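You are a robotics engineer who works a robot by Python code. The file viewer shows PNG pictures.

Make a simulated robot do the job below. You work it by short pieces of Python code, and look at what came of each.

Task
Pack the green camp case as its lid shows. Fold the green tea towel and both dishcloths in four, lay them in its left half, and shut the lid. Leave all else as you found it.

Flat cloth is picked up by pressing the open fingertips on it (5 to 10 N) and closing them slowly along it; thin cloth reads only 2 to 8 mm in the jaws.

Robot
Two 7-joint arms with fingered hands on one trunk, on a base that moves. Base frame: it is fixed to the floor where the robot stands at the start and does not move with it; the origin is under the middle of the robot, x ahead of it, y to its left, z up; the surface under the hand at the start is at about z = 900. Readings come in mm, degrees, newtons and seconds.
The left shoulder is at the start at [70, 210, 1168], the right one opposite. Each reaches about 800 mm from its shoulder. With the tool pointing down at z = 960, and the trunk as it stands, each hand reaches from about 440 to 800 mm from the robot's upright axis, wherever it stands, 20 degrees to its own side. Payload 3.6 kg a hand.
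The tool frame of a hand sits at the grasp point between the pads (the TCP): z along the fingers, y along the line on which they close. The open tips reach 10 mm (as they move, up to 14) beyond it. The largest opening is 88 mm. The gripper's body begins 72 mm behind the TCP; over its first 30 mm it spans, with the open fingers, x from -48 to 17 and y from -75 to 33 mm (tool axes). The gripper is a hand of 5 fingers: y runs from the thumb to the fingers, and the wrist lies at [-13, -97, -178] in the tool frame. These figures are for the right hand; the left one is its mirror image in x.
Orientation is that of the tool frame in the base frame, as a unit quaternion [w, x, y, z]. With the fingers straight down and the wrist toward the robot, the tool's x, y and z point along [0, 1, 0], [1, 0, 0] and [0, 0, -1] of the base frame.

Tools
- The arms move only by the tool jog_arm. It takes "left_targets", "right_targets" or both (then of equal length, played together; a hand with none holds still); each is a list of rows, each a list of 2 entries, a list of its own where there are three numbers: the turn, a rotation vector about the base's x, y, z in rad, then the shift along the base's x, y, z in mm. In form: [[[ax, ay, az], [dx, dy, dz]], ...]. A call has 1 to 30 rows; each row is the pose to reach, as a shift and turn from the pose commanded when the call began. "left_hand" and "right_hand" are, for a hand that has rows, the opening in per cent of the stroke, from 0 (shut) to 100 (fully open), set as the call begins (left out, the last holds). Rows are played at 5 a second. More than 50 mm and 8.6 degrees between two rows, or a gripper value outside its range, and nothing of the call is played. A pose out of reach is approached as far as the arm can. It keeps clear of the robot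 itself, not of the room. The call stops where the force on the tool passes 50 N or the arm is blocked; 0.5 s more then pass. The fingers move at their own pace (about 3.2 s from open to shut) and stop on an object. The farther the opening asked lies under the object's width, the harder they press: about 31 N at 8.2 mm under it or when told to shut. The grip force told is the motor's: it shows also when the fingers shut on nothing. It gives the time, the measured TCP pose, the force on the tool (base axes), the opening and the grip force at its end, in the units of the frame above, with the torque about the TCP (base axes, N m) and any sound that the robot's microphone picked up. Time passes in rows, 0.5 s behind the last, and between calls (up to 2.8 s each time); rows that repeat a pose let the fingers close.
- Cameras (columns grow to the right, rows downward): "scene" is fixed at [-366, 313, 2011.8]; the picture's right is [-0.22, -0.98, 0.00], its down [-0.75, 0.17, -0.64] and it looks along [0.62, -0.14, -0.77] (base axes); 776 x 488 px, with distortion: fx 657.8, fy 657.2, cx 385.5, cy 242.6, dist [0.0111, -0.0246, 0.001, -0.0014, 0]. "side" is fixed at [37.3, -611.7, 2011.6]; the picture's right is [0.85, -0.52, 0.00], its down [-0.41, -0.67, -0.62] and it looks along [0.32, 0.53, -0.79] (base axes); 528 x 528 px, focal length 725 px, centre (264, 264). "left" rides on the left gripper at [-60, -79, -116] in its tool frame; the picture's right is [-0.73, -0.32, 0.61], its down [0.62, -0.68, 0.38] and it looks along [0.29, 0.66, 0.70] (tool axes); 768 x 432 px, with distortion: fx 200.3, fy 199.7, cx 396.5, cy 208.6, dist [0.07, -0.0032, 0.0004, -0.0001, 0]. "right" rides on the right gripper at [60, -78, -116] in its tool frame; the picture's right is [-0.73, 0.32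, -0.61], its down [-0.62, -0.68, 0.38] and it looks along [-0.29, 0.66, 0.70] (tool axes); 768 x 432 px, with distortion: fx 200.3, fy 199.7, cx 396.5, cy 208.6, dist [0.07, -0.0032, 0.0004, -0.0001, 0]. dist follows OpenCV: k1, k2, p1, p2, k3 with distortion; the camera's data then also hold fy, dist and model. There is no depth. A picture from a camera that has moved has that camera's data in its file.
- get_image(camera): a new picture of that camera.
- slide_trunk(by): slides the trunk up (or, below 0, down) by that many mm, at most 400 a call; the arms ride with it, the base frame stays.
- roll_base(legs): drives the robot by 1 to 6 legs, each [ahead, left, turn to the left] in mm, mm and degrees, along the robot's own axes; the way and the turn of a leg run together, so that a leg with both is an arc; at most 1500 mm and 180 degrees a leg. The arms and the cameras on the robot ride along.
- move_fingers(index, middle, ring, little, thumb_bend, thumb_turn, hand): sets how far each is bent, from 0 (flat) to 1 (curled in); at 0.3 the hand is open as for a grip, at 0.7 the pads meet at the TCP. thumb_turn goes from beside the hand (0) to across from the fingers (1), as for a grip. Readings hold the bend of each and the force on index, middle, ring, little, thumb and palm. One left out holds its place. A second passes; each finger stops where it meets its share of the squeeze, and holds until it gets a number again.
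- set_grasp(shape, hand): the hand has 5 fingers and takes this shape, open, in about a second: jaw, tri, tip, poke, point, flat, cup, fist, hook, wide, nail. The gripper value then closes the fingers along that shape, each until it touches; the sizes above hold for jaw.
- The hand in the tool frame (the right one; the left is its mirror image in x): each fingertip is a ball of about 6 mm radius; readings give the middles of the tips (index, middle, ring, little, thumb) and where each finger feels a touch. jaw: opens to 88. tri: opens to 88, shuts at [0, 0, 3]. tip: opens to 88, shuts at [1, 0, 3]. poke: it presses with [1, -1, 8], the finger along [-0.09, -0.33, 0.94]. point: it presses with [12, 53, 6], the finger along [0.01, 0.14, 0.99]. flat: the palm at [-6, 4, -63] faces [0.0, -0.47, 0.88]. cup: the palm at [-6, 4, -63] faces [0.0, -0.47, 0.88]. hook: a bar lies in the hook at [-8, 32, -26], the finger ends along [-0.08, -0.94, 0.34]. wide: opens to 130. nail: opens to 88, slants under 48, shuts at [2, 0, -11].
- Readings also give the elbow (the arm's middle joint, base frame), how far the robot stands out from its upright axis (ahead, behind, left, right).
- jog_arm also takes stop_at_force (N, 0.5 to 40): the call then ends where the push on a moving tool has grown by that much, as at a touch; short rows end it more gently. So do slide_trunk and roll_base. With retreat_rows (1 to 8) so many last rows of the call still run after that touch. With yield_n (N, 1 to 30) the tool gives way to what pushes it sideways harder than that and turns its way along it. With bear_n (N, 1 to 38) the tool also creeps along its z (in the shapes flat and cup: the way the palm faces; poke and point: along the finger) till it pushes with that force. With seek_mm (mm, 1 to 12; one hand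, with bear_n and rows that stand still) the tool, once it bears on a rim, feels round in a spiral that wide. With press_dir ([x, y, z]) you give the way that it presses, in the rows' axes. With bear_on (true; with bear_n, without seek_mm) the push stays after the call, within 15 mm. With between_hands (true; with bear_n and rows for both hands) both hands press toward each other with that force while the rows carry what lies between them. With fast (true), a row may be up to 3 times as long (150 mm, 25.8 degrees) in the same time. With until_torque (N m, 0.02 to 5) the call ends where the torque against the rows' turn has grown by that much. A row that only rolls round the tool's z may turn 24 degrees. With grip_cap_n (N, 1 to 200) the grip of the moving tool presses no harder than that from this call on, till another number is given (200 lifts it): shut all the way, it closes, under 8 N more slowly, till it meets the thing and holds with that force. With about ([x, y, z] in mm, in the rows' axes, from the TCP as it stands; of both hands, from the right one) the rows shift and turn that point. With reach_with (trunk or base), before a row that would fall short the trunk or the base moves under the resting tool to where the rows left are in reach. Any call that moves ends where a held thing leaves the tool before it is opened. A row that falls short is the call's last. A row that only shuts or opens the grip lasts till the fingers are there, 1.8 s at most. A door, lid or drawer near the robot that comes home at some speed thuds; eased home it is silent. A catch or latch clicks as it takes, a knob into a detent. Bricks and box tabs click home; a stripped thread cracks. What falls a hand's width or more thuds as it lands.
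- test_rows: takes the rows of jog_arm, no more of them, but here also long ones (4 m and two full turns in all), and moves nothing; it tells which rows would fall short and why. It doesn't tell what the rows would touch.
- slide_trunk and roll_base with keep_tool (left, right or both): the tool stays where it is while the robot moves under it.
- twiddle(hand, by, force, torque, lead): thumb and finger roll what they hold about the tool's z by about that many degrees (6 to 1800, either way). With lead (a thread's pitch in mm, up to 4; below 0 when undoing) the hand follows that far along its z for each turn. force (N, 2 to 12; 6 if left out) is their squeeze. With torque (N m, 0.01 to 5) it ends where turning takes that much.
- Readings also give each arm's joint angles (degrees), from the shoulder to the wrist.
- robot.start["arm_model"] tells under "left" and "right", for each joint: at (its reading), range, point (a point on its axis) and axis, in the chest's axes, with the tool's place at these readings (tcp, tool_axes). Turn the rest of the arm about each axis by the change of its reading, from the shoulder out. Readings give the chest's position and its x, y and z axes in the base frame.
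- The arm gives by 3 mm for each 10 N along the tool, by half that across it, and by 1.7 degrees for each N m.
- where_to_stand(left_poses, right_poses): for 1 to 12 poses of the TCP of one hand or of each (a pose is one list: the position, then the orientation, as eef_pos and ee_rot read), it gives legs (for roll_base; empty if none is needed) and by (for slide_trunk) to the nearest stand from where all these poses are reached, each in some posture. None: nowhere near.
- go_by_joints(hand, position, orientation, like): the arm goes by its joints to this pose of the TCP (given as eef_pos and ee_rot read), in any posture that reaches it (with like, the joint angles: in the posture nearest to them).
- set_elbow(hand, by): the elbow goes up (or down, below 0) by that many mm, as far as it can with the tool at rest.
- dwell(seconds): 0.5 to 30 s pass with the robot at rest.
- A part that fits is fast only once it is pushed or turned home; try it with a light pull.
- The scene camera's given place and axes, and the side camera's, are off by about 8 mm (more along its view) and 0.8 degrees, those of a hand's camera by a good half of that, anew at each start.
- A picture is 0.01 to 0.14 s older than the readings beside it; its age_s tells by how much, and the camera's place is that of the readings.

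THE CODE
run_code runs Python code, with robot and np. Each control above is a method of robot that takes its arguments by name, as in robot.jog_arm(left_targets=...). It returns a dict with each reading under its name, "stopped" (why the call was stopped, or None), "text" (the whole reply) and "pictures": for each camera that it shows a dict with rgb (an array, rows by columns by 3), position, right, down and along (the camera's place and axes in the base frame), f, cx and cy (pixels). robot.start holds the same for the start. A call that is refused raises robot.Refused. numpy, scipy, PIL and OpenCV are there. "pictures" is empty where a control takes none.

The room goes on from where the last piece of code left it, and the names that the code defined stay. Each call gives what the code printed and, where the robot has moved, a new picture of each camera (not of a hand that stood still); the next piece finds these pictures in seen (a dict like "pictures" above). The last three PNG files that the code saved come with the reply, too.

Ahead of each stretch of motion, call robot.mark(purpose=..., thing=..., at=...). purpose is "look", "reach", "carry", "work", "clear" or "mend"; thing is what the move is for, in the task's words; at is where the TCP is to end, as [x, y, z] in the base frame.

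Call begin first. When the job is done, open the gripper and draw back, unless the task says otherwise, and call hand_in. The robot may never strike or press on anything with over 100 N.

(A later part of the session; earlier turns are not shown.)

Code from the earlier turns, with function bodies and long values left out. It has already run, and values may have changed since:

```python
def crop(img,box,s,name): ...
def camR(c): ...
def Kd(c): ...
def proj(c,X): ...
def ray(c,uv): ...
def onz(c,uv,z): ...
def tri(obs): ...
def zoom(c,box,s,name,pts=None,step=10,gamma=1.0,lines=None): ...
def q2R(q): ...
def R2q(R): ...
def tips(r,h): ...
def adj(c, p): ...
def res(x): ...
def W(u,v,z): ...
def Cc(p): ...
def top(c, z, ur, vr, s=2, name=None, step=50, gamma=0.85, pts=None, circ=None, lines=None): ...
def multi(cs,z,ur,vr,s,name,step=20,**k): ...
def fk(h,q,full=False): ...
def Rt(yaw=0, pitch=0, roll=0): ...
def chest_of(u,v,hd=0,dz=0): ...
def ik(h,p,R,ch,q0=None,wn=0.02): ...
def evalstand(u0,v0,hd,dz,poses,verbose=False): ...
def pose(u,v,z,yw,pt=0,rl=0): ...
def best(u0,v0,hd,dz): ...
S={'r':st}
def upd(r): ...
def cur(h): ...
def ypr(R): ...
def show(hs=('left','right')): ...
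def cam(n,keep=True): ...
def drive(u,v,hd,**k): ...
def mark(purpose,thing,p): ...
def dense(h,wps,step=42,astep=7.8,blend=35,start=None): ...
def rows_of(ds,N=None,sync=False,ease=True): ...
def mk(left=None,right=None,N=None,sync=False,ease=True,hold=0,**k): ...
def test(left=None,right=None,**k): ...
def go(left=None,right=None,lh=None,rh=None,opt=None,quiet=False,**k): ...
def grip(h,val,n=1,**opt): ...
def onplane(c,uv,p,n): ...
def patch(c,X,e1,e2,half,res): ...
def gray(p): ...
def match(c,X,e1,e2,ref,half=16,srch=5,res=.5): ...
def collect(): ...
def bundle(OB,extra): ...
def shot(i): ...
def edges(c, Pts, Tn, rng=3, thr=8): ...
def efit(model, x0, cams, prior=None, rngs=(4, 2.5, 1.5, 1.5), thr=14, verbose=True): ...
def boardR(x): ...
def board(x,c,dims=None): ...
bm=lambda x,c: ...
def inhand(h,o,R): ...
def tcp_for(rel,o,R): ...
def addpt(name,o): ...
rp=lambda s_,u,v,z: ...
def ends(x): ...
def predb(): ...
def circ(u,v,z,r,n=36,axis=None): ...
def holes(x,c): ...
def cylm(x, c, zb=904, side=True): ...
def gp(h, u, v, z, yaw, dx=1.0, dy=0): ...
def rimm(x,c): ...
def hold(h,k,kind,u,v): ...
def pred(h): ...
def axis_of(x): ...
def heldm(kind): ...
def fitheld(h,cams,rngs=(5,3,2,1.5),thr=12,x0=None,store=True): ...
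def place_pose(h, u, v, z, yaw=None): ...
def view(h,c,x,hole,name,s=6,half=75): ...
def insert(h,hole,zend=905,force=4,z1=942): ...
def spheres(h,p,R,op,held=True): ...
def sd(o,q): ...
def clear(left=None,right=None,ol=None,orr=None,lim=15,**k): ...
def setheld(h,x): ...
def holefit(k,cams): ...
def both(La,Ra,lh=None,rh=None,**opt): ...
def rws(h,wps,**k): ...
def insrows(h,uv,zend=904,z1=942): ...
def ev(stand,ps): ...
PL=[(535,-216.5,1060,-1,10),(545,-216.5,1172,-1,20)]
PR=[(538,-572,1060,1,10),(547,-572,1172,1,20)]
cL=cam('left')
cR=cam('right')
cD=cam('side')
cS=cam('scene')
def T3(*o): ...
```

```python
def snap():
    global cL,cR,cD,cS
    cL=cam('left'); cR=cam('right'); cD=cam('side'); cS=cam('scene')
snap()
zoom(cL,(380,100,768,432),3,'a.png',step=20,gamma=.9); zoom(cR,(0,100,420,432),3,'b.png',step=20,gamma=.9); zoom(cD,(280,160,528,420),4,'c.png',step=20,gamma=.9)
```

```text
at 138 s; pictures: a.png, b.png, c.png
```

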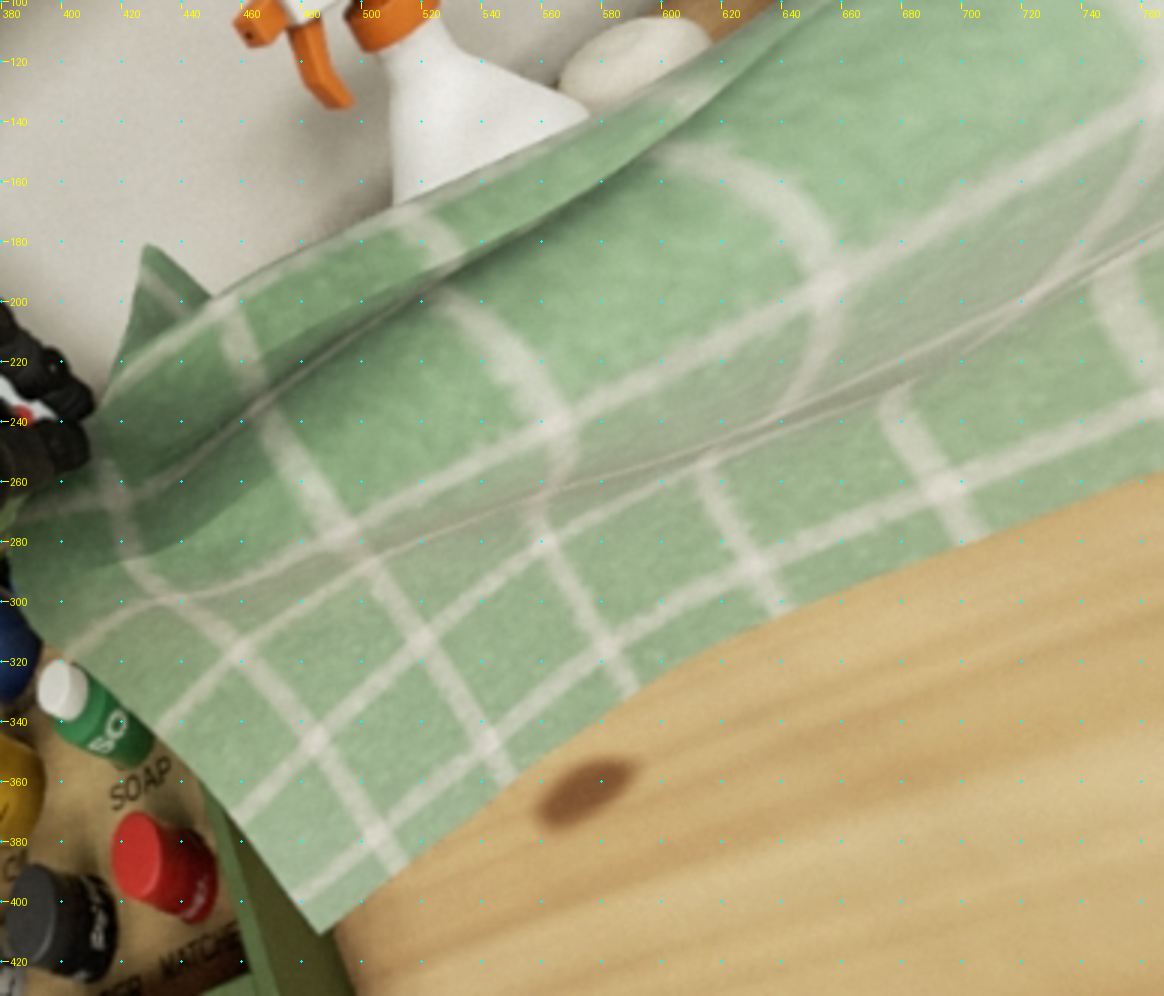

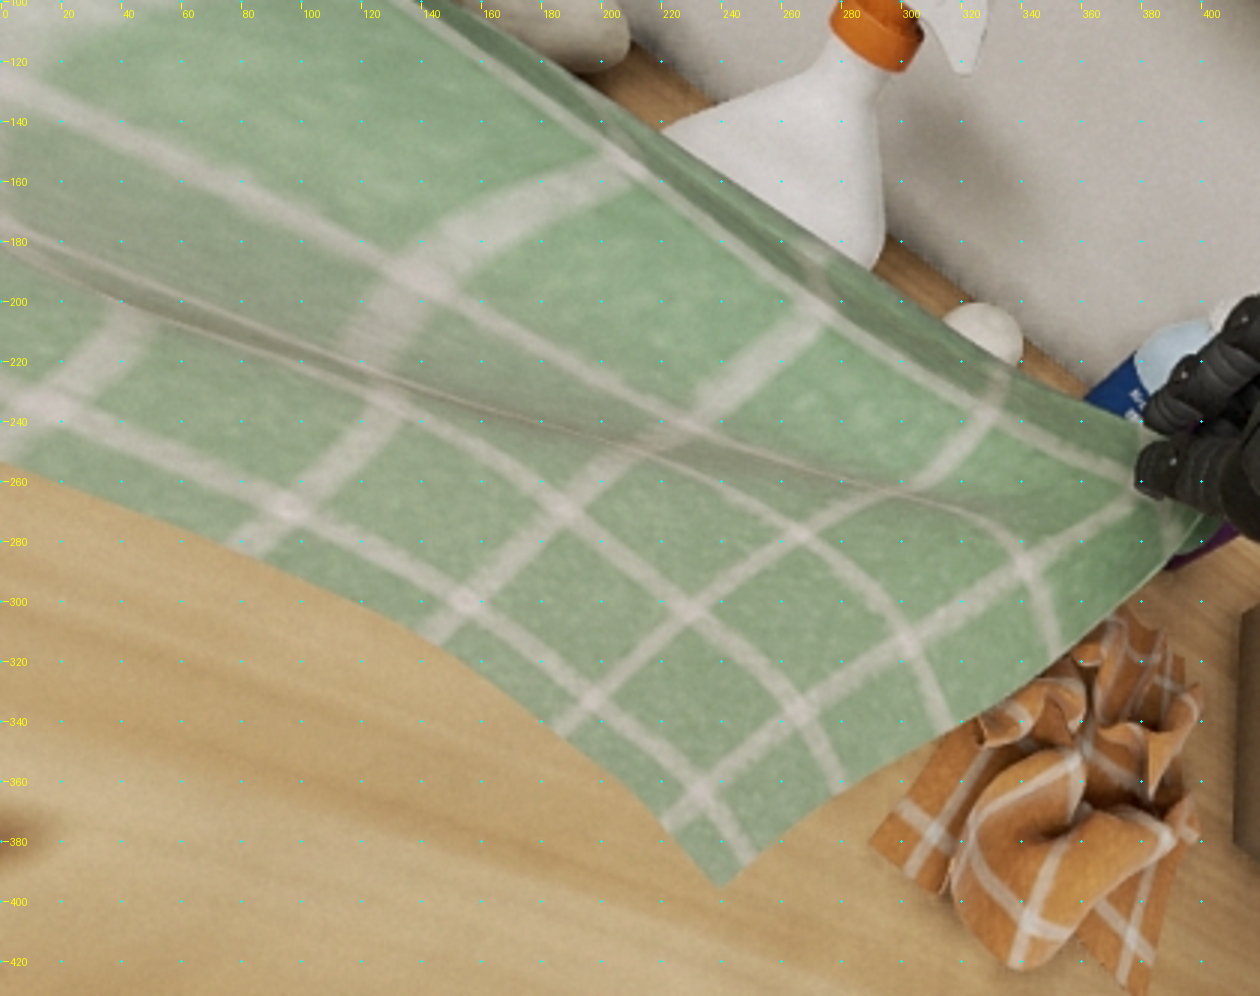

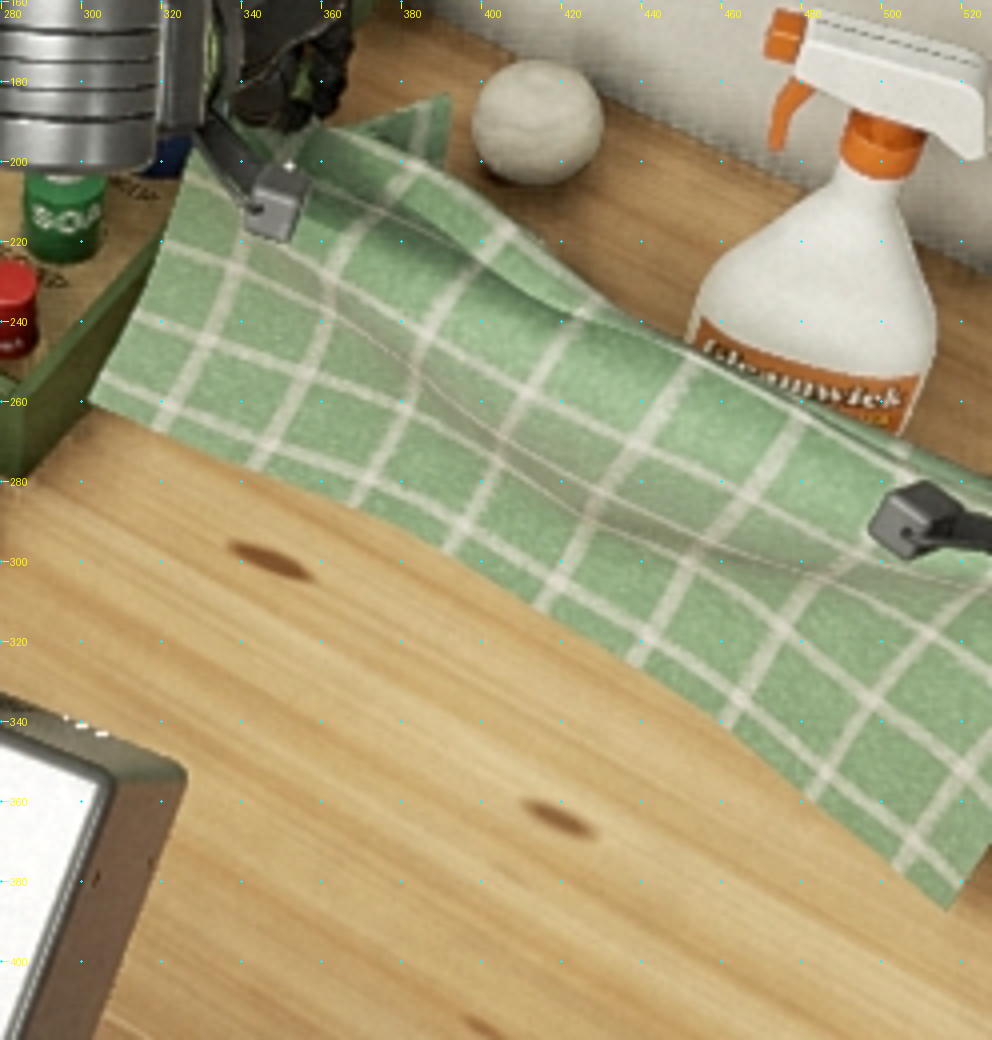

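```python
for a,b in [((302,260),(486,411)),((322,261),(505,378)),((346,270.5),(542,349)),((371,279.5),(583,316)),((395,291.5),(632,289)),((418,304.5),(694,262)),((337.5,228),(438,300)),((361,228),(493,276)),((385.5,242),(566,241)),((412,256),(656,194)),((392,183),(429,181))]:
    T3((cD,a),(cL,b))
print()
for a,b in [((516.5,387),(240,395)),((507,370.5),(234,363)),((484.5,353),(197,333)),((464,335),(155,299)),((441,319),(96,270))]:
    T3((cD,a),(cR,b))
```

```text
[ 492.8 -160.7  991. ] [0.4, 0.7]
[ 504.  -195.5 1001.6] [0.1, 0.1]
[ 512.5 -239.8  998.8] [0.2, 0.4]
[ 520.6 -286.2 1000. ] [0.2, 0.5]
[ 526.4 -331.   994.2] [0.1, 0.2]
[ 527.8 -375.4  991. ] [0.2, 0.6]
[ 525.  -207.8 1096.7] [7.1, 15.3]
[ 502.6 -260.7 1136.2] [0.4, 1.1]
[ 503.8 -304.3 1129.9] [0.3, 1.0]
[ 508.1 -349.7 1122.6] [0.8, 3.0]
[ 577.9 -266.9 1177.8] [0.1, 0.1]

[ 498.3 -575.5  960.5] [0.1, 0.1]
[ 512.7 -551.6  968.4] [0.7, 1.4]
[ 522.9 -507.7  966.1] [0.7, 1.4]
[ 531.6 -463.3  971.2] [0.4, 0.7]
[ 532.3 -419.1  978.5] [0.2, 0.4]
at 138 s; pictures: none, as the robot has not moved
```

```python
PL=[(588,-216,1128,-1,20),(572,-216,1090,-1,19),(518,-216,1066,-2,17),(402,-216,985,-8,10)]
PR=[(590,-572,1142,1,20),(575,-572,1106,1,19),(520,-572,1078,2,17),(402,-572,988,8,10)]
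clear(PL,PR,step=18,blend=25,sync=True)
mark('work','green tea towel',(402,-216,985))
r=go(PL,PR,step=18,blend=25,sync=True)
snap()
top(cS,902,(280,720),(-700,-120),2,'a.png'); top(cD,902,(280,720),(-700,-120),2,'b.png')
multi([cL,cR],902,(280,680),(-650,-140),1.5,'c.png',step=50)
```

```text
19 rows; hands apart 196 {}
every row is in reach
t 142.1 stopped None base [ -73.4 -394.7] -0.4 chest z 1250.5 []
  left [ 401.6 -216.   984.6] [-8.   9.6 -0.1] F [-0.1 -1.2  0. ] T [0.06, -0.0, 0.05] open 0.0 grip 16.2 ff [0.0, 0.0, 0.0, 0.0, 0.0, 0.1] q [84.0, 62.0, -107.0, 132.0, 24.0, -62.0, 84.0] elb [ 168.   74. 1226.]
  right [ 402.3 -572.   988. ] [ 8.2 10.1  0.1] F [-0.2 -0.3 -0.1] T [0.13, -0.02, 0.08] open 0.0 grip 16.1 ff [0.0, 0.0, 0.0, 0.0, 0.1, 0.0] q [84.0, 62.0, -106.0, 132.0, 25.0, -62.0, 82.0] elb [ 164. -861. 1224.]
at 142 s; pictures: scene, right, left, side, a.png, b.png, c.png
```

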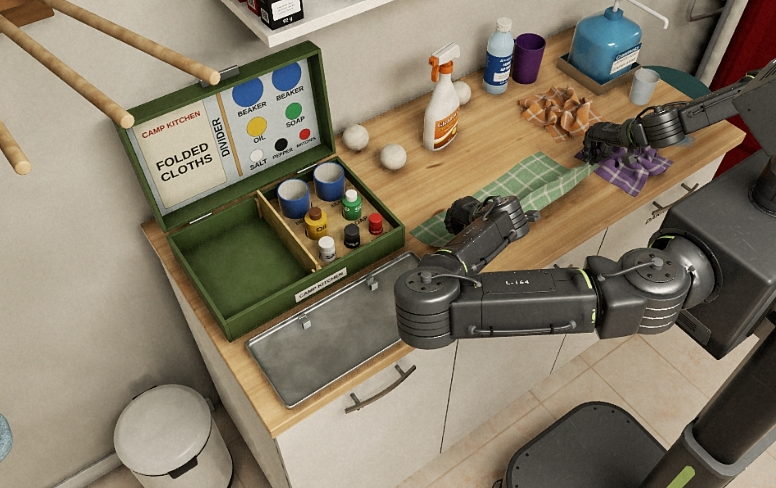

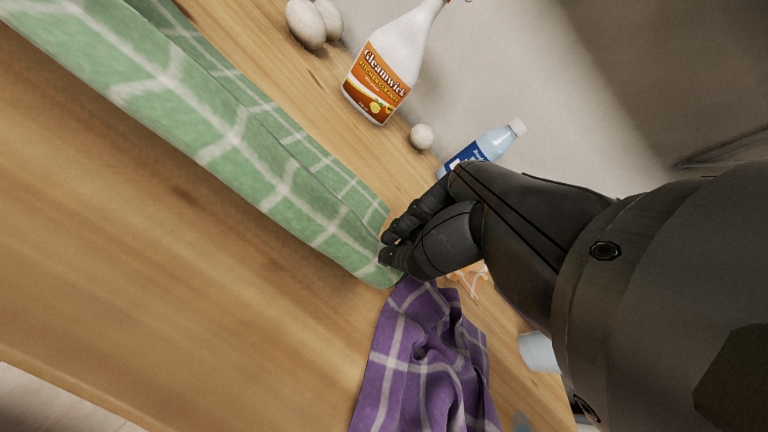

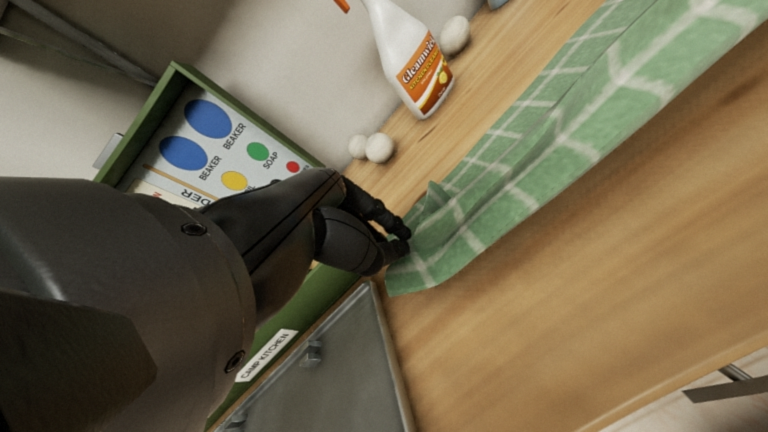

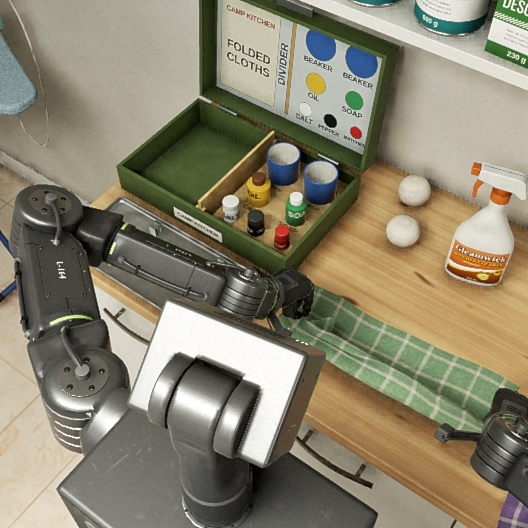

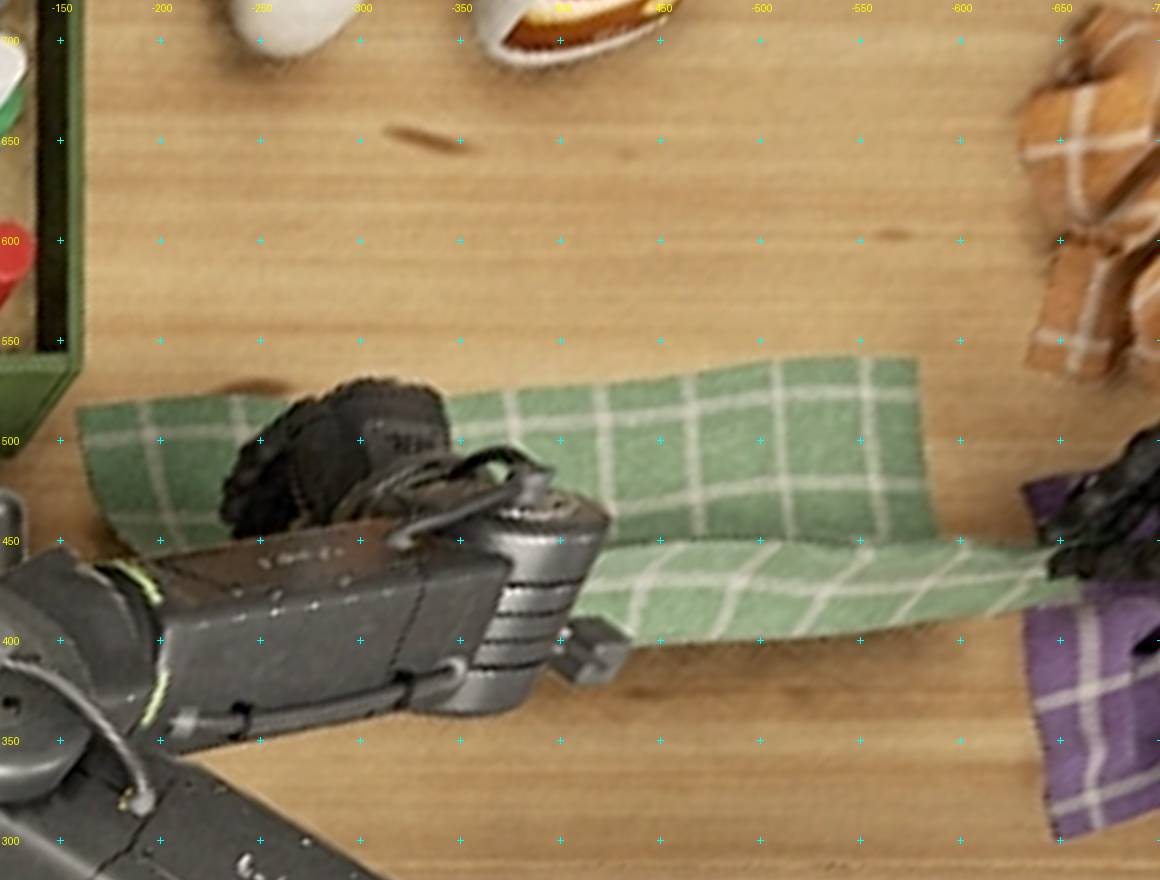

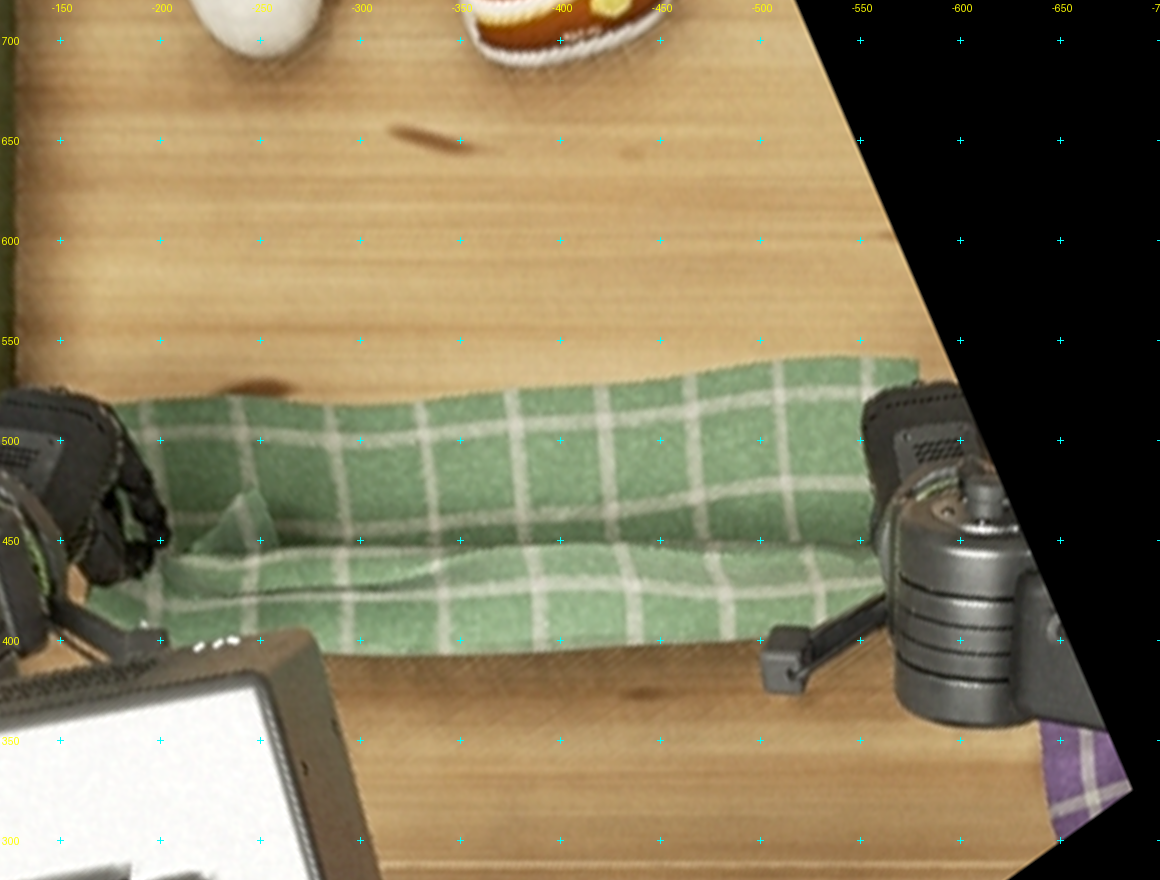

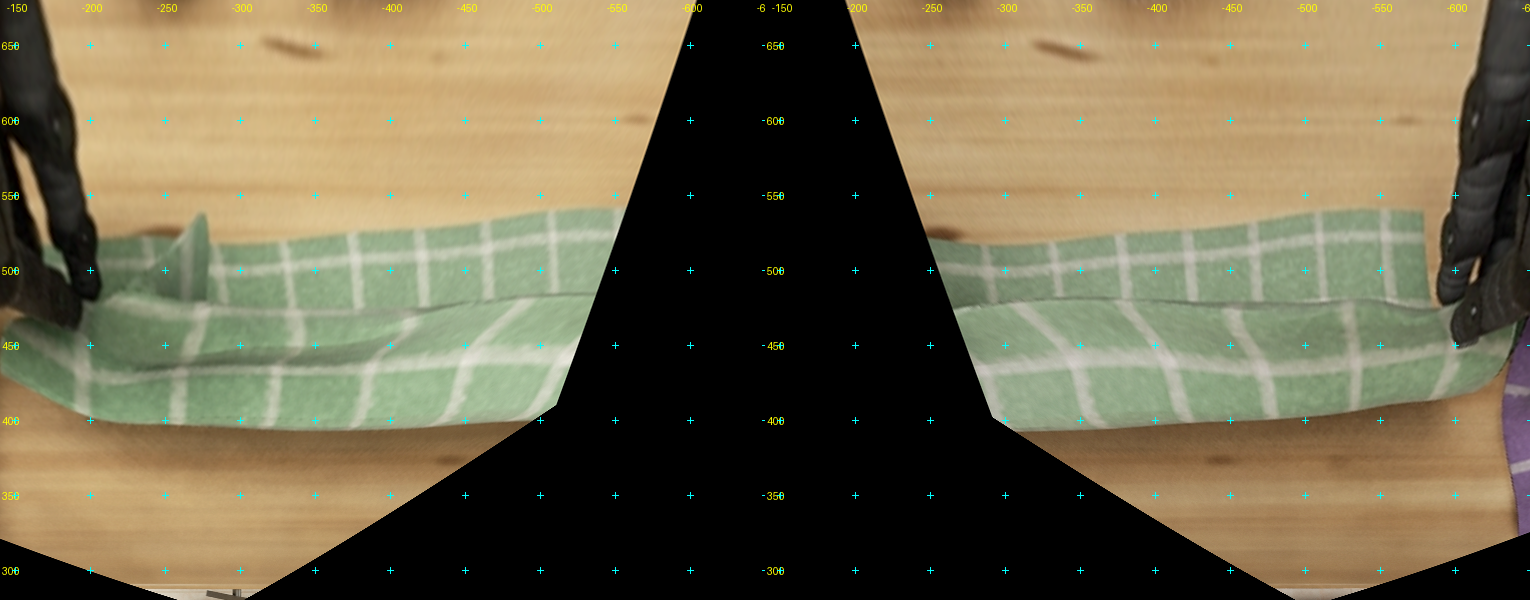

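```python
snap()
show()
import inspect
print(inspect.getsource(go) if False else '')
multi([cS,cD],903,(280,620),(-640,-100),1.6,'m1.png',50)
zoom(cD,(0,0,528,528),1.8,'d.png')
```

```text
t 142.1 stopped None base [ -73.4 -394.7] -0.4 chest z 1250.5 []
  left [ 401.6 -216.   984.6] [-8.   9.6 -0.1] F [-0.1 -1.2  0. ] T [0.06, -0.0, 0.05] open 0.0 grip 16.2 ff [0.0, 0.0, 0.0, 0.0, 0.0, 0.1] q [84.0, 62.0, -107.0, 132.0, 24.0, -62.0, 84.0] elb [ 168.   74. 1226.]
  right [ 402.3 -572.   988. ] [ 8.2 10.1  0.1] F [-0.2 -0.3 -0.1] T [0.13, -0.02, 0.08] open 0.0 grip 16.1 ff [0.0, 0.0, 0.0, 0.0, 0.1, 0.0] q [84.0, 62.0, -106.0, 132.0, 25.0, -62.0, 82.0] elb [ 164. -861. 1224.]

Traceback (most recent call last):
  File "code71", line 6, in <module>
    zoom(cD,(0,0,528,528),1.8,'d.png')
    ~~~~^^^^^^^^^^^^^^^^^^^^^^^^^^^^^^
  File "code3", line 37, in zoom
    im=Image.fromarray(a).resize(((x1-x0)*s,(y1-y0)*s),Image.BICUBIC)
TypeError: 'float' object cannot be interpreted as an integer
at 142 s; pictures: m1.png
```

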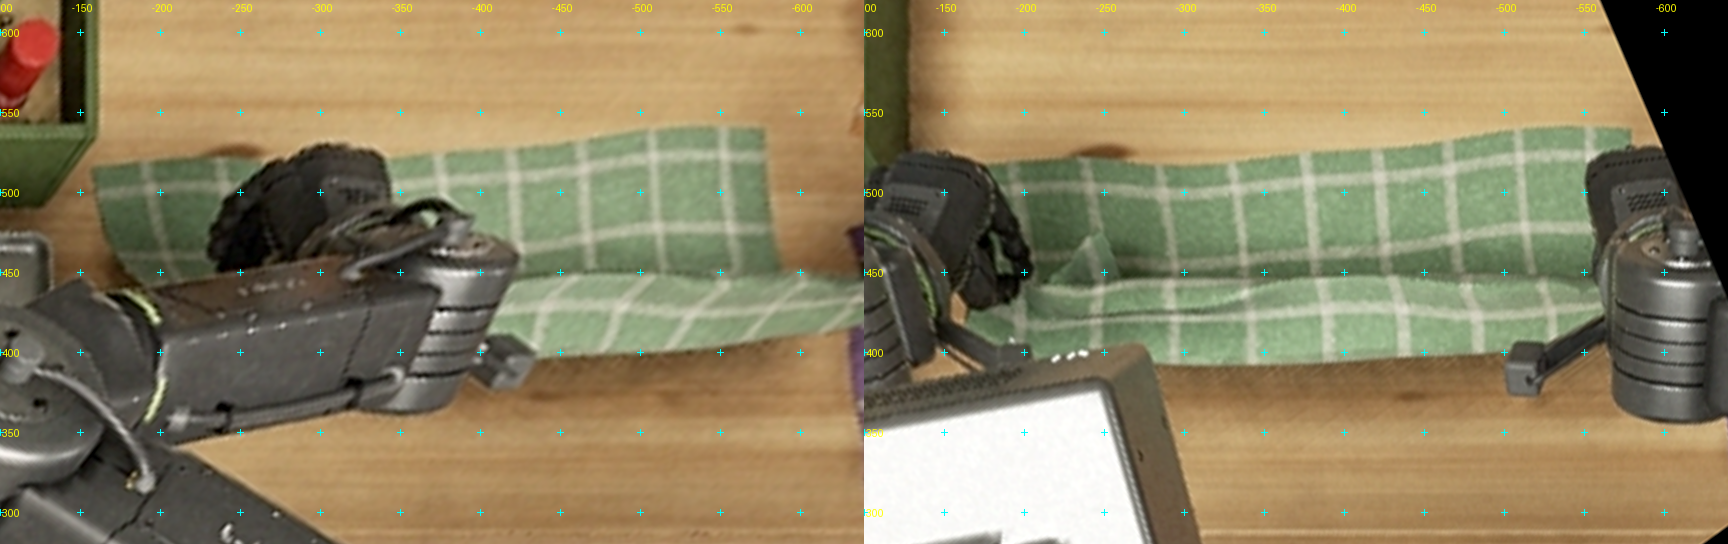

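```python
zoom(cL,(0,0,768,432),2,'l.png',gamma=0.8)
zoom(cR,(0,0,768,432),2,'r.png',gamma=0.8)
zoom(cD,(0,0,528,528),2,'d.png')
```

```text
at 142 s; pictures: l.png, r.png, d.png
```

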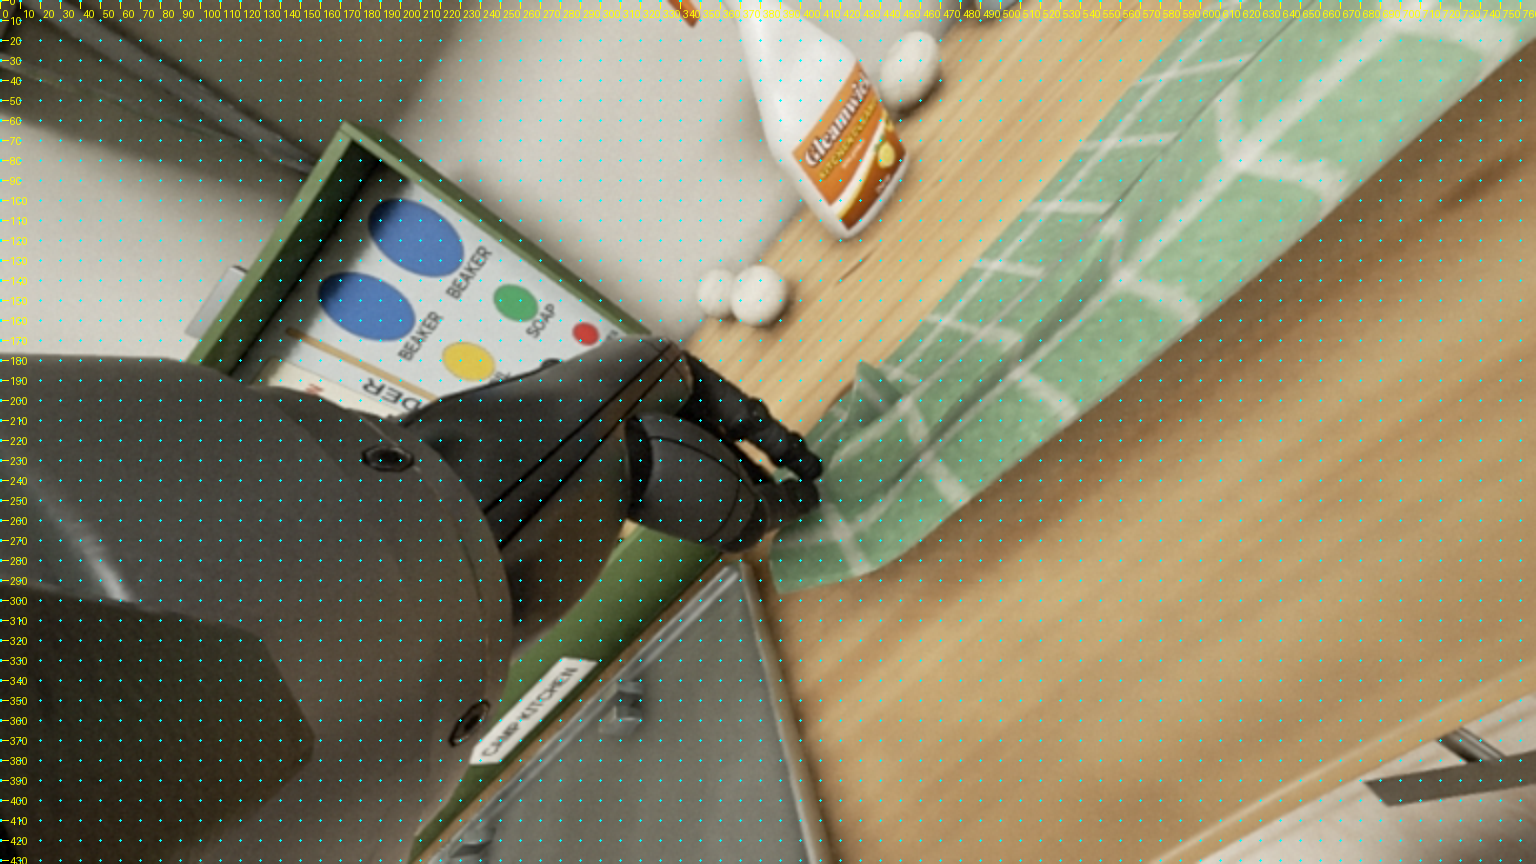

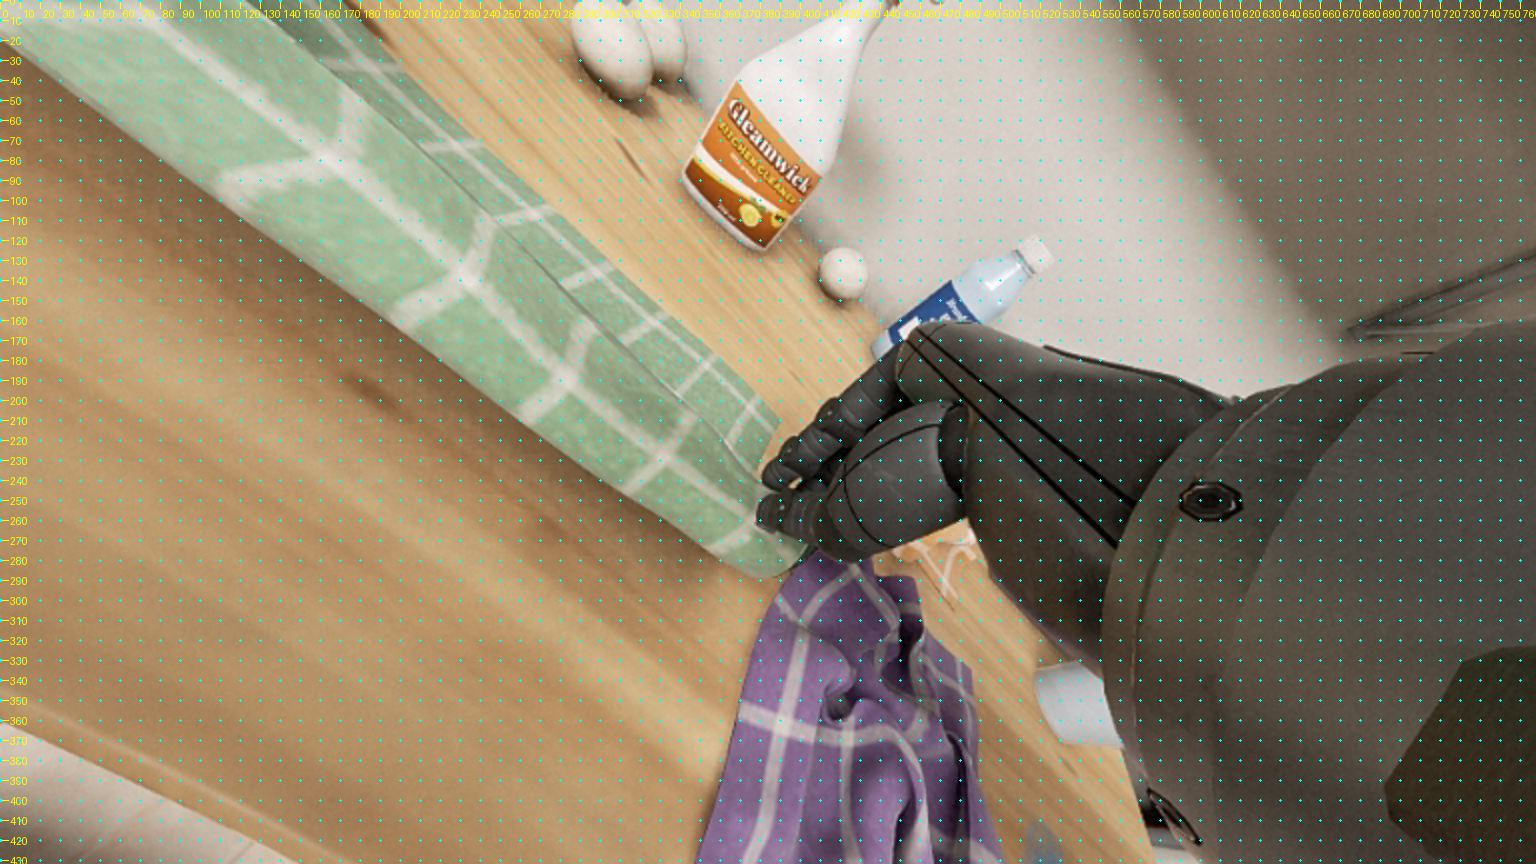

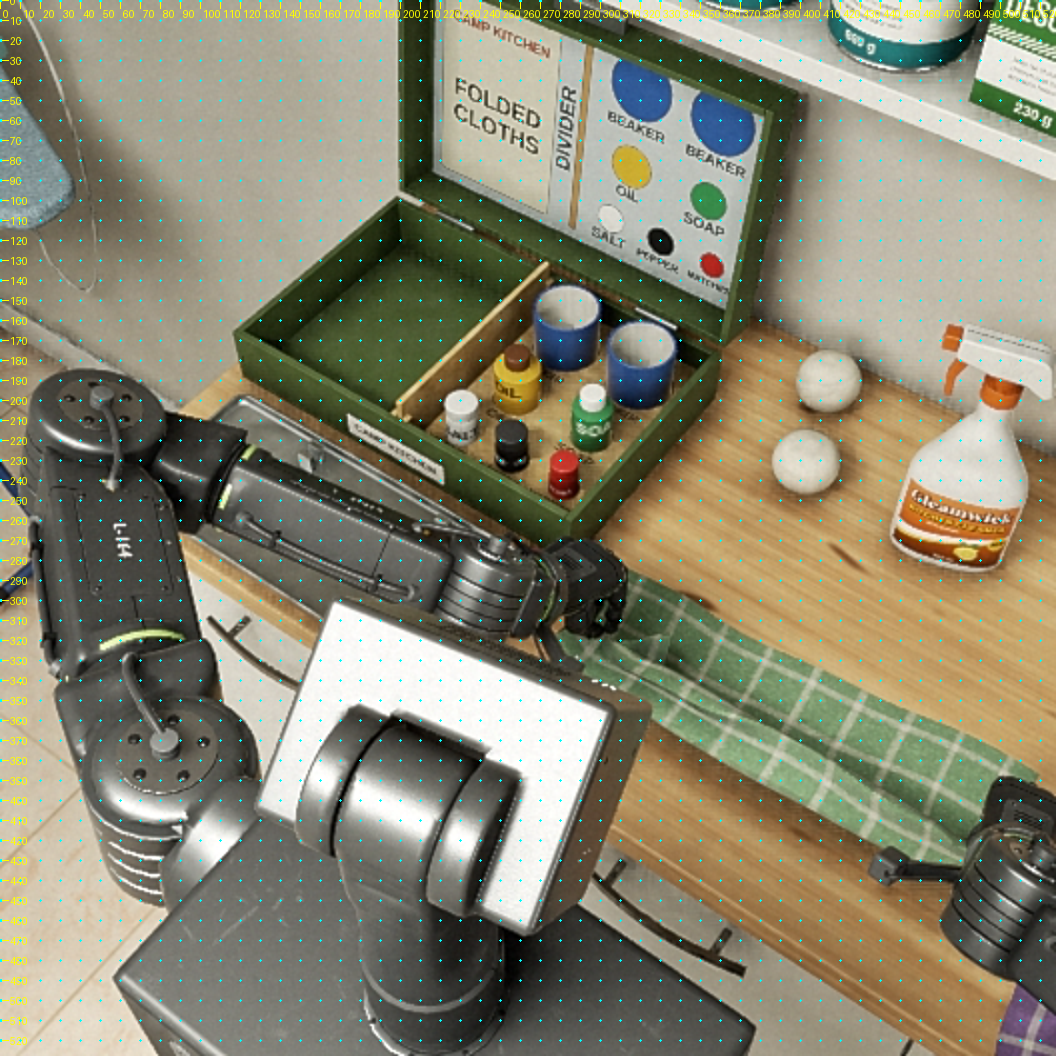

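```python
zoom(cL,(370,60,620,310),5,'l.png',gamma=0.9)
zoom(cR,(150,40,420,310),5,'r.png',gamma=0.9)
zoom(cD,(270,270,510,450),6,'d.png')
```

```text
at 142 s; pictures: l.png, r.png, d.png
```

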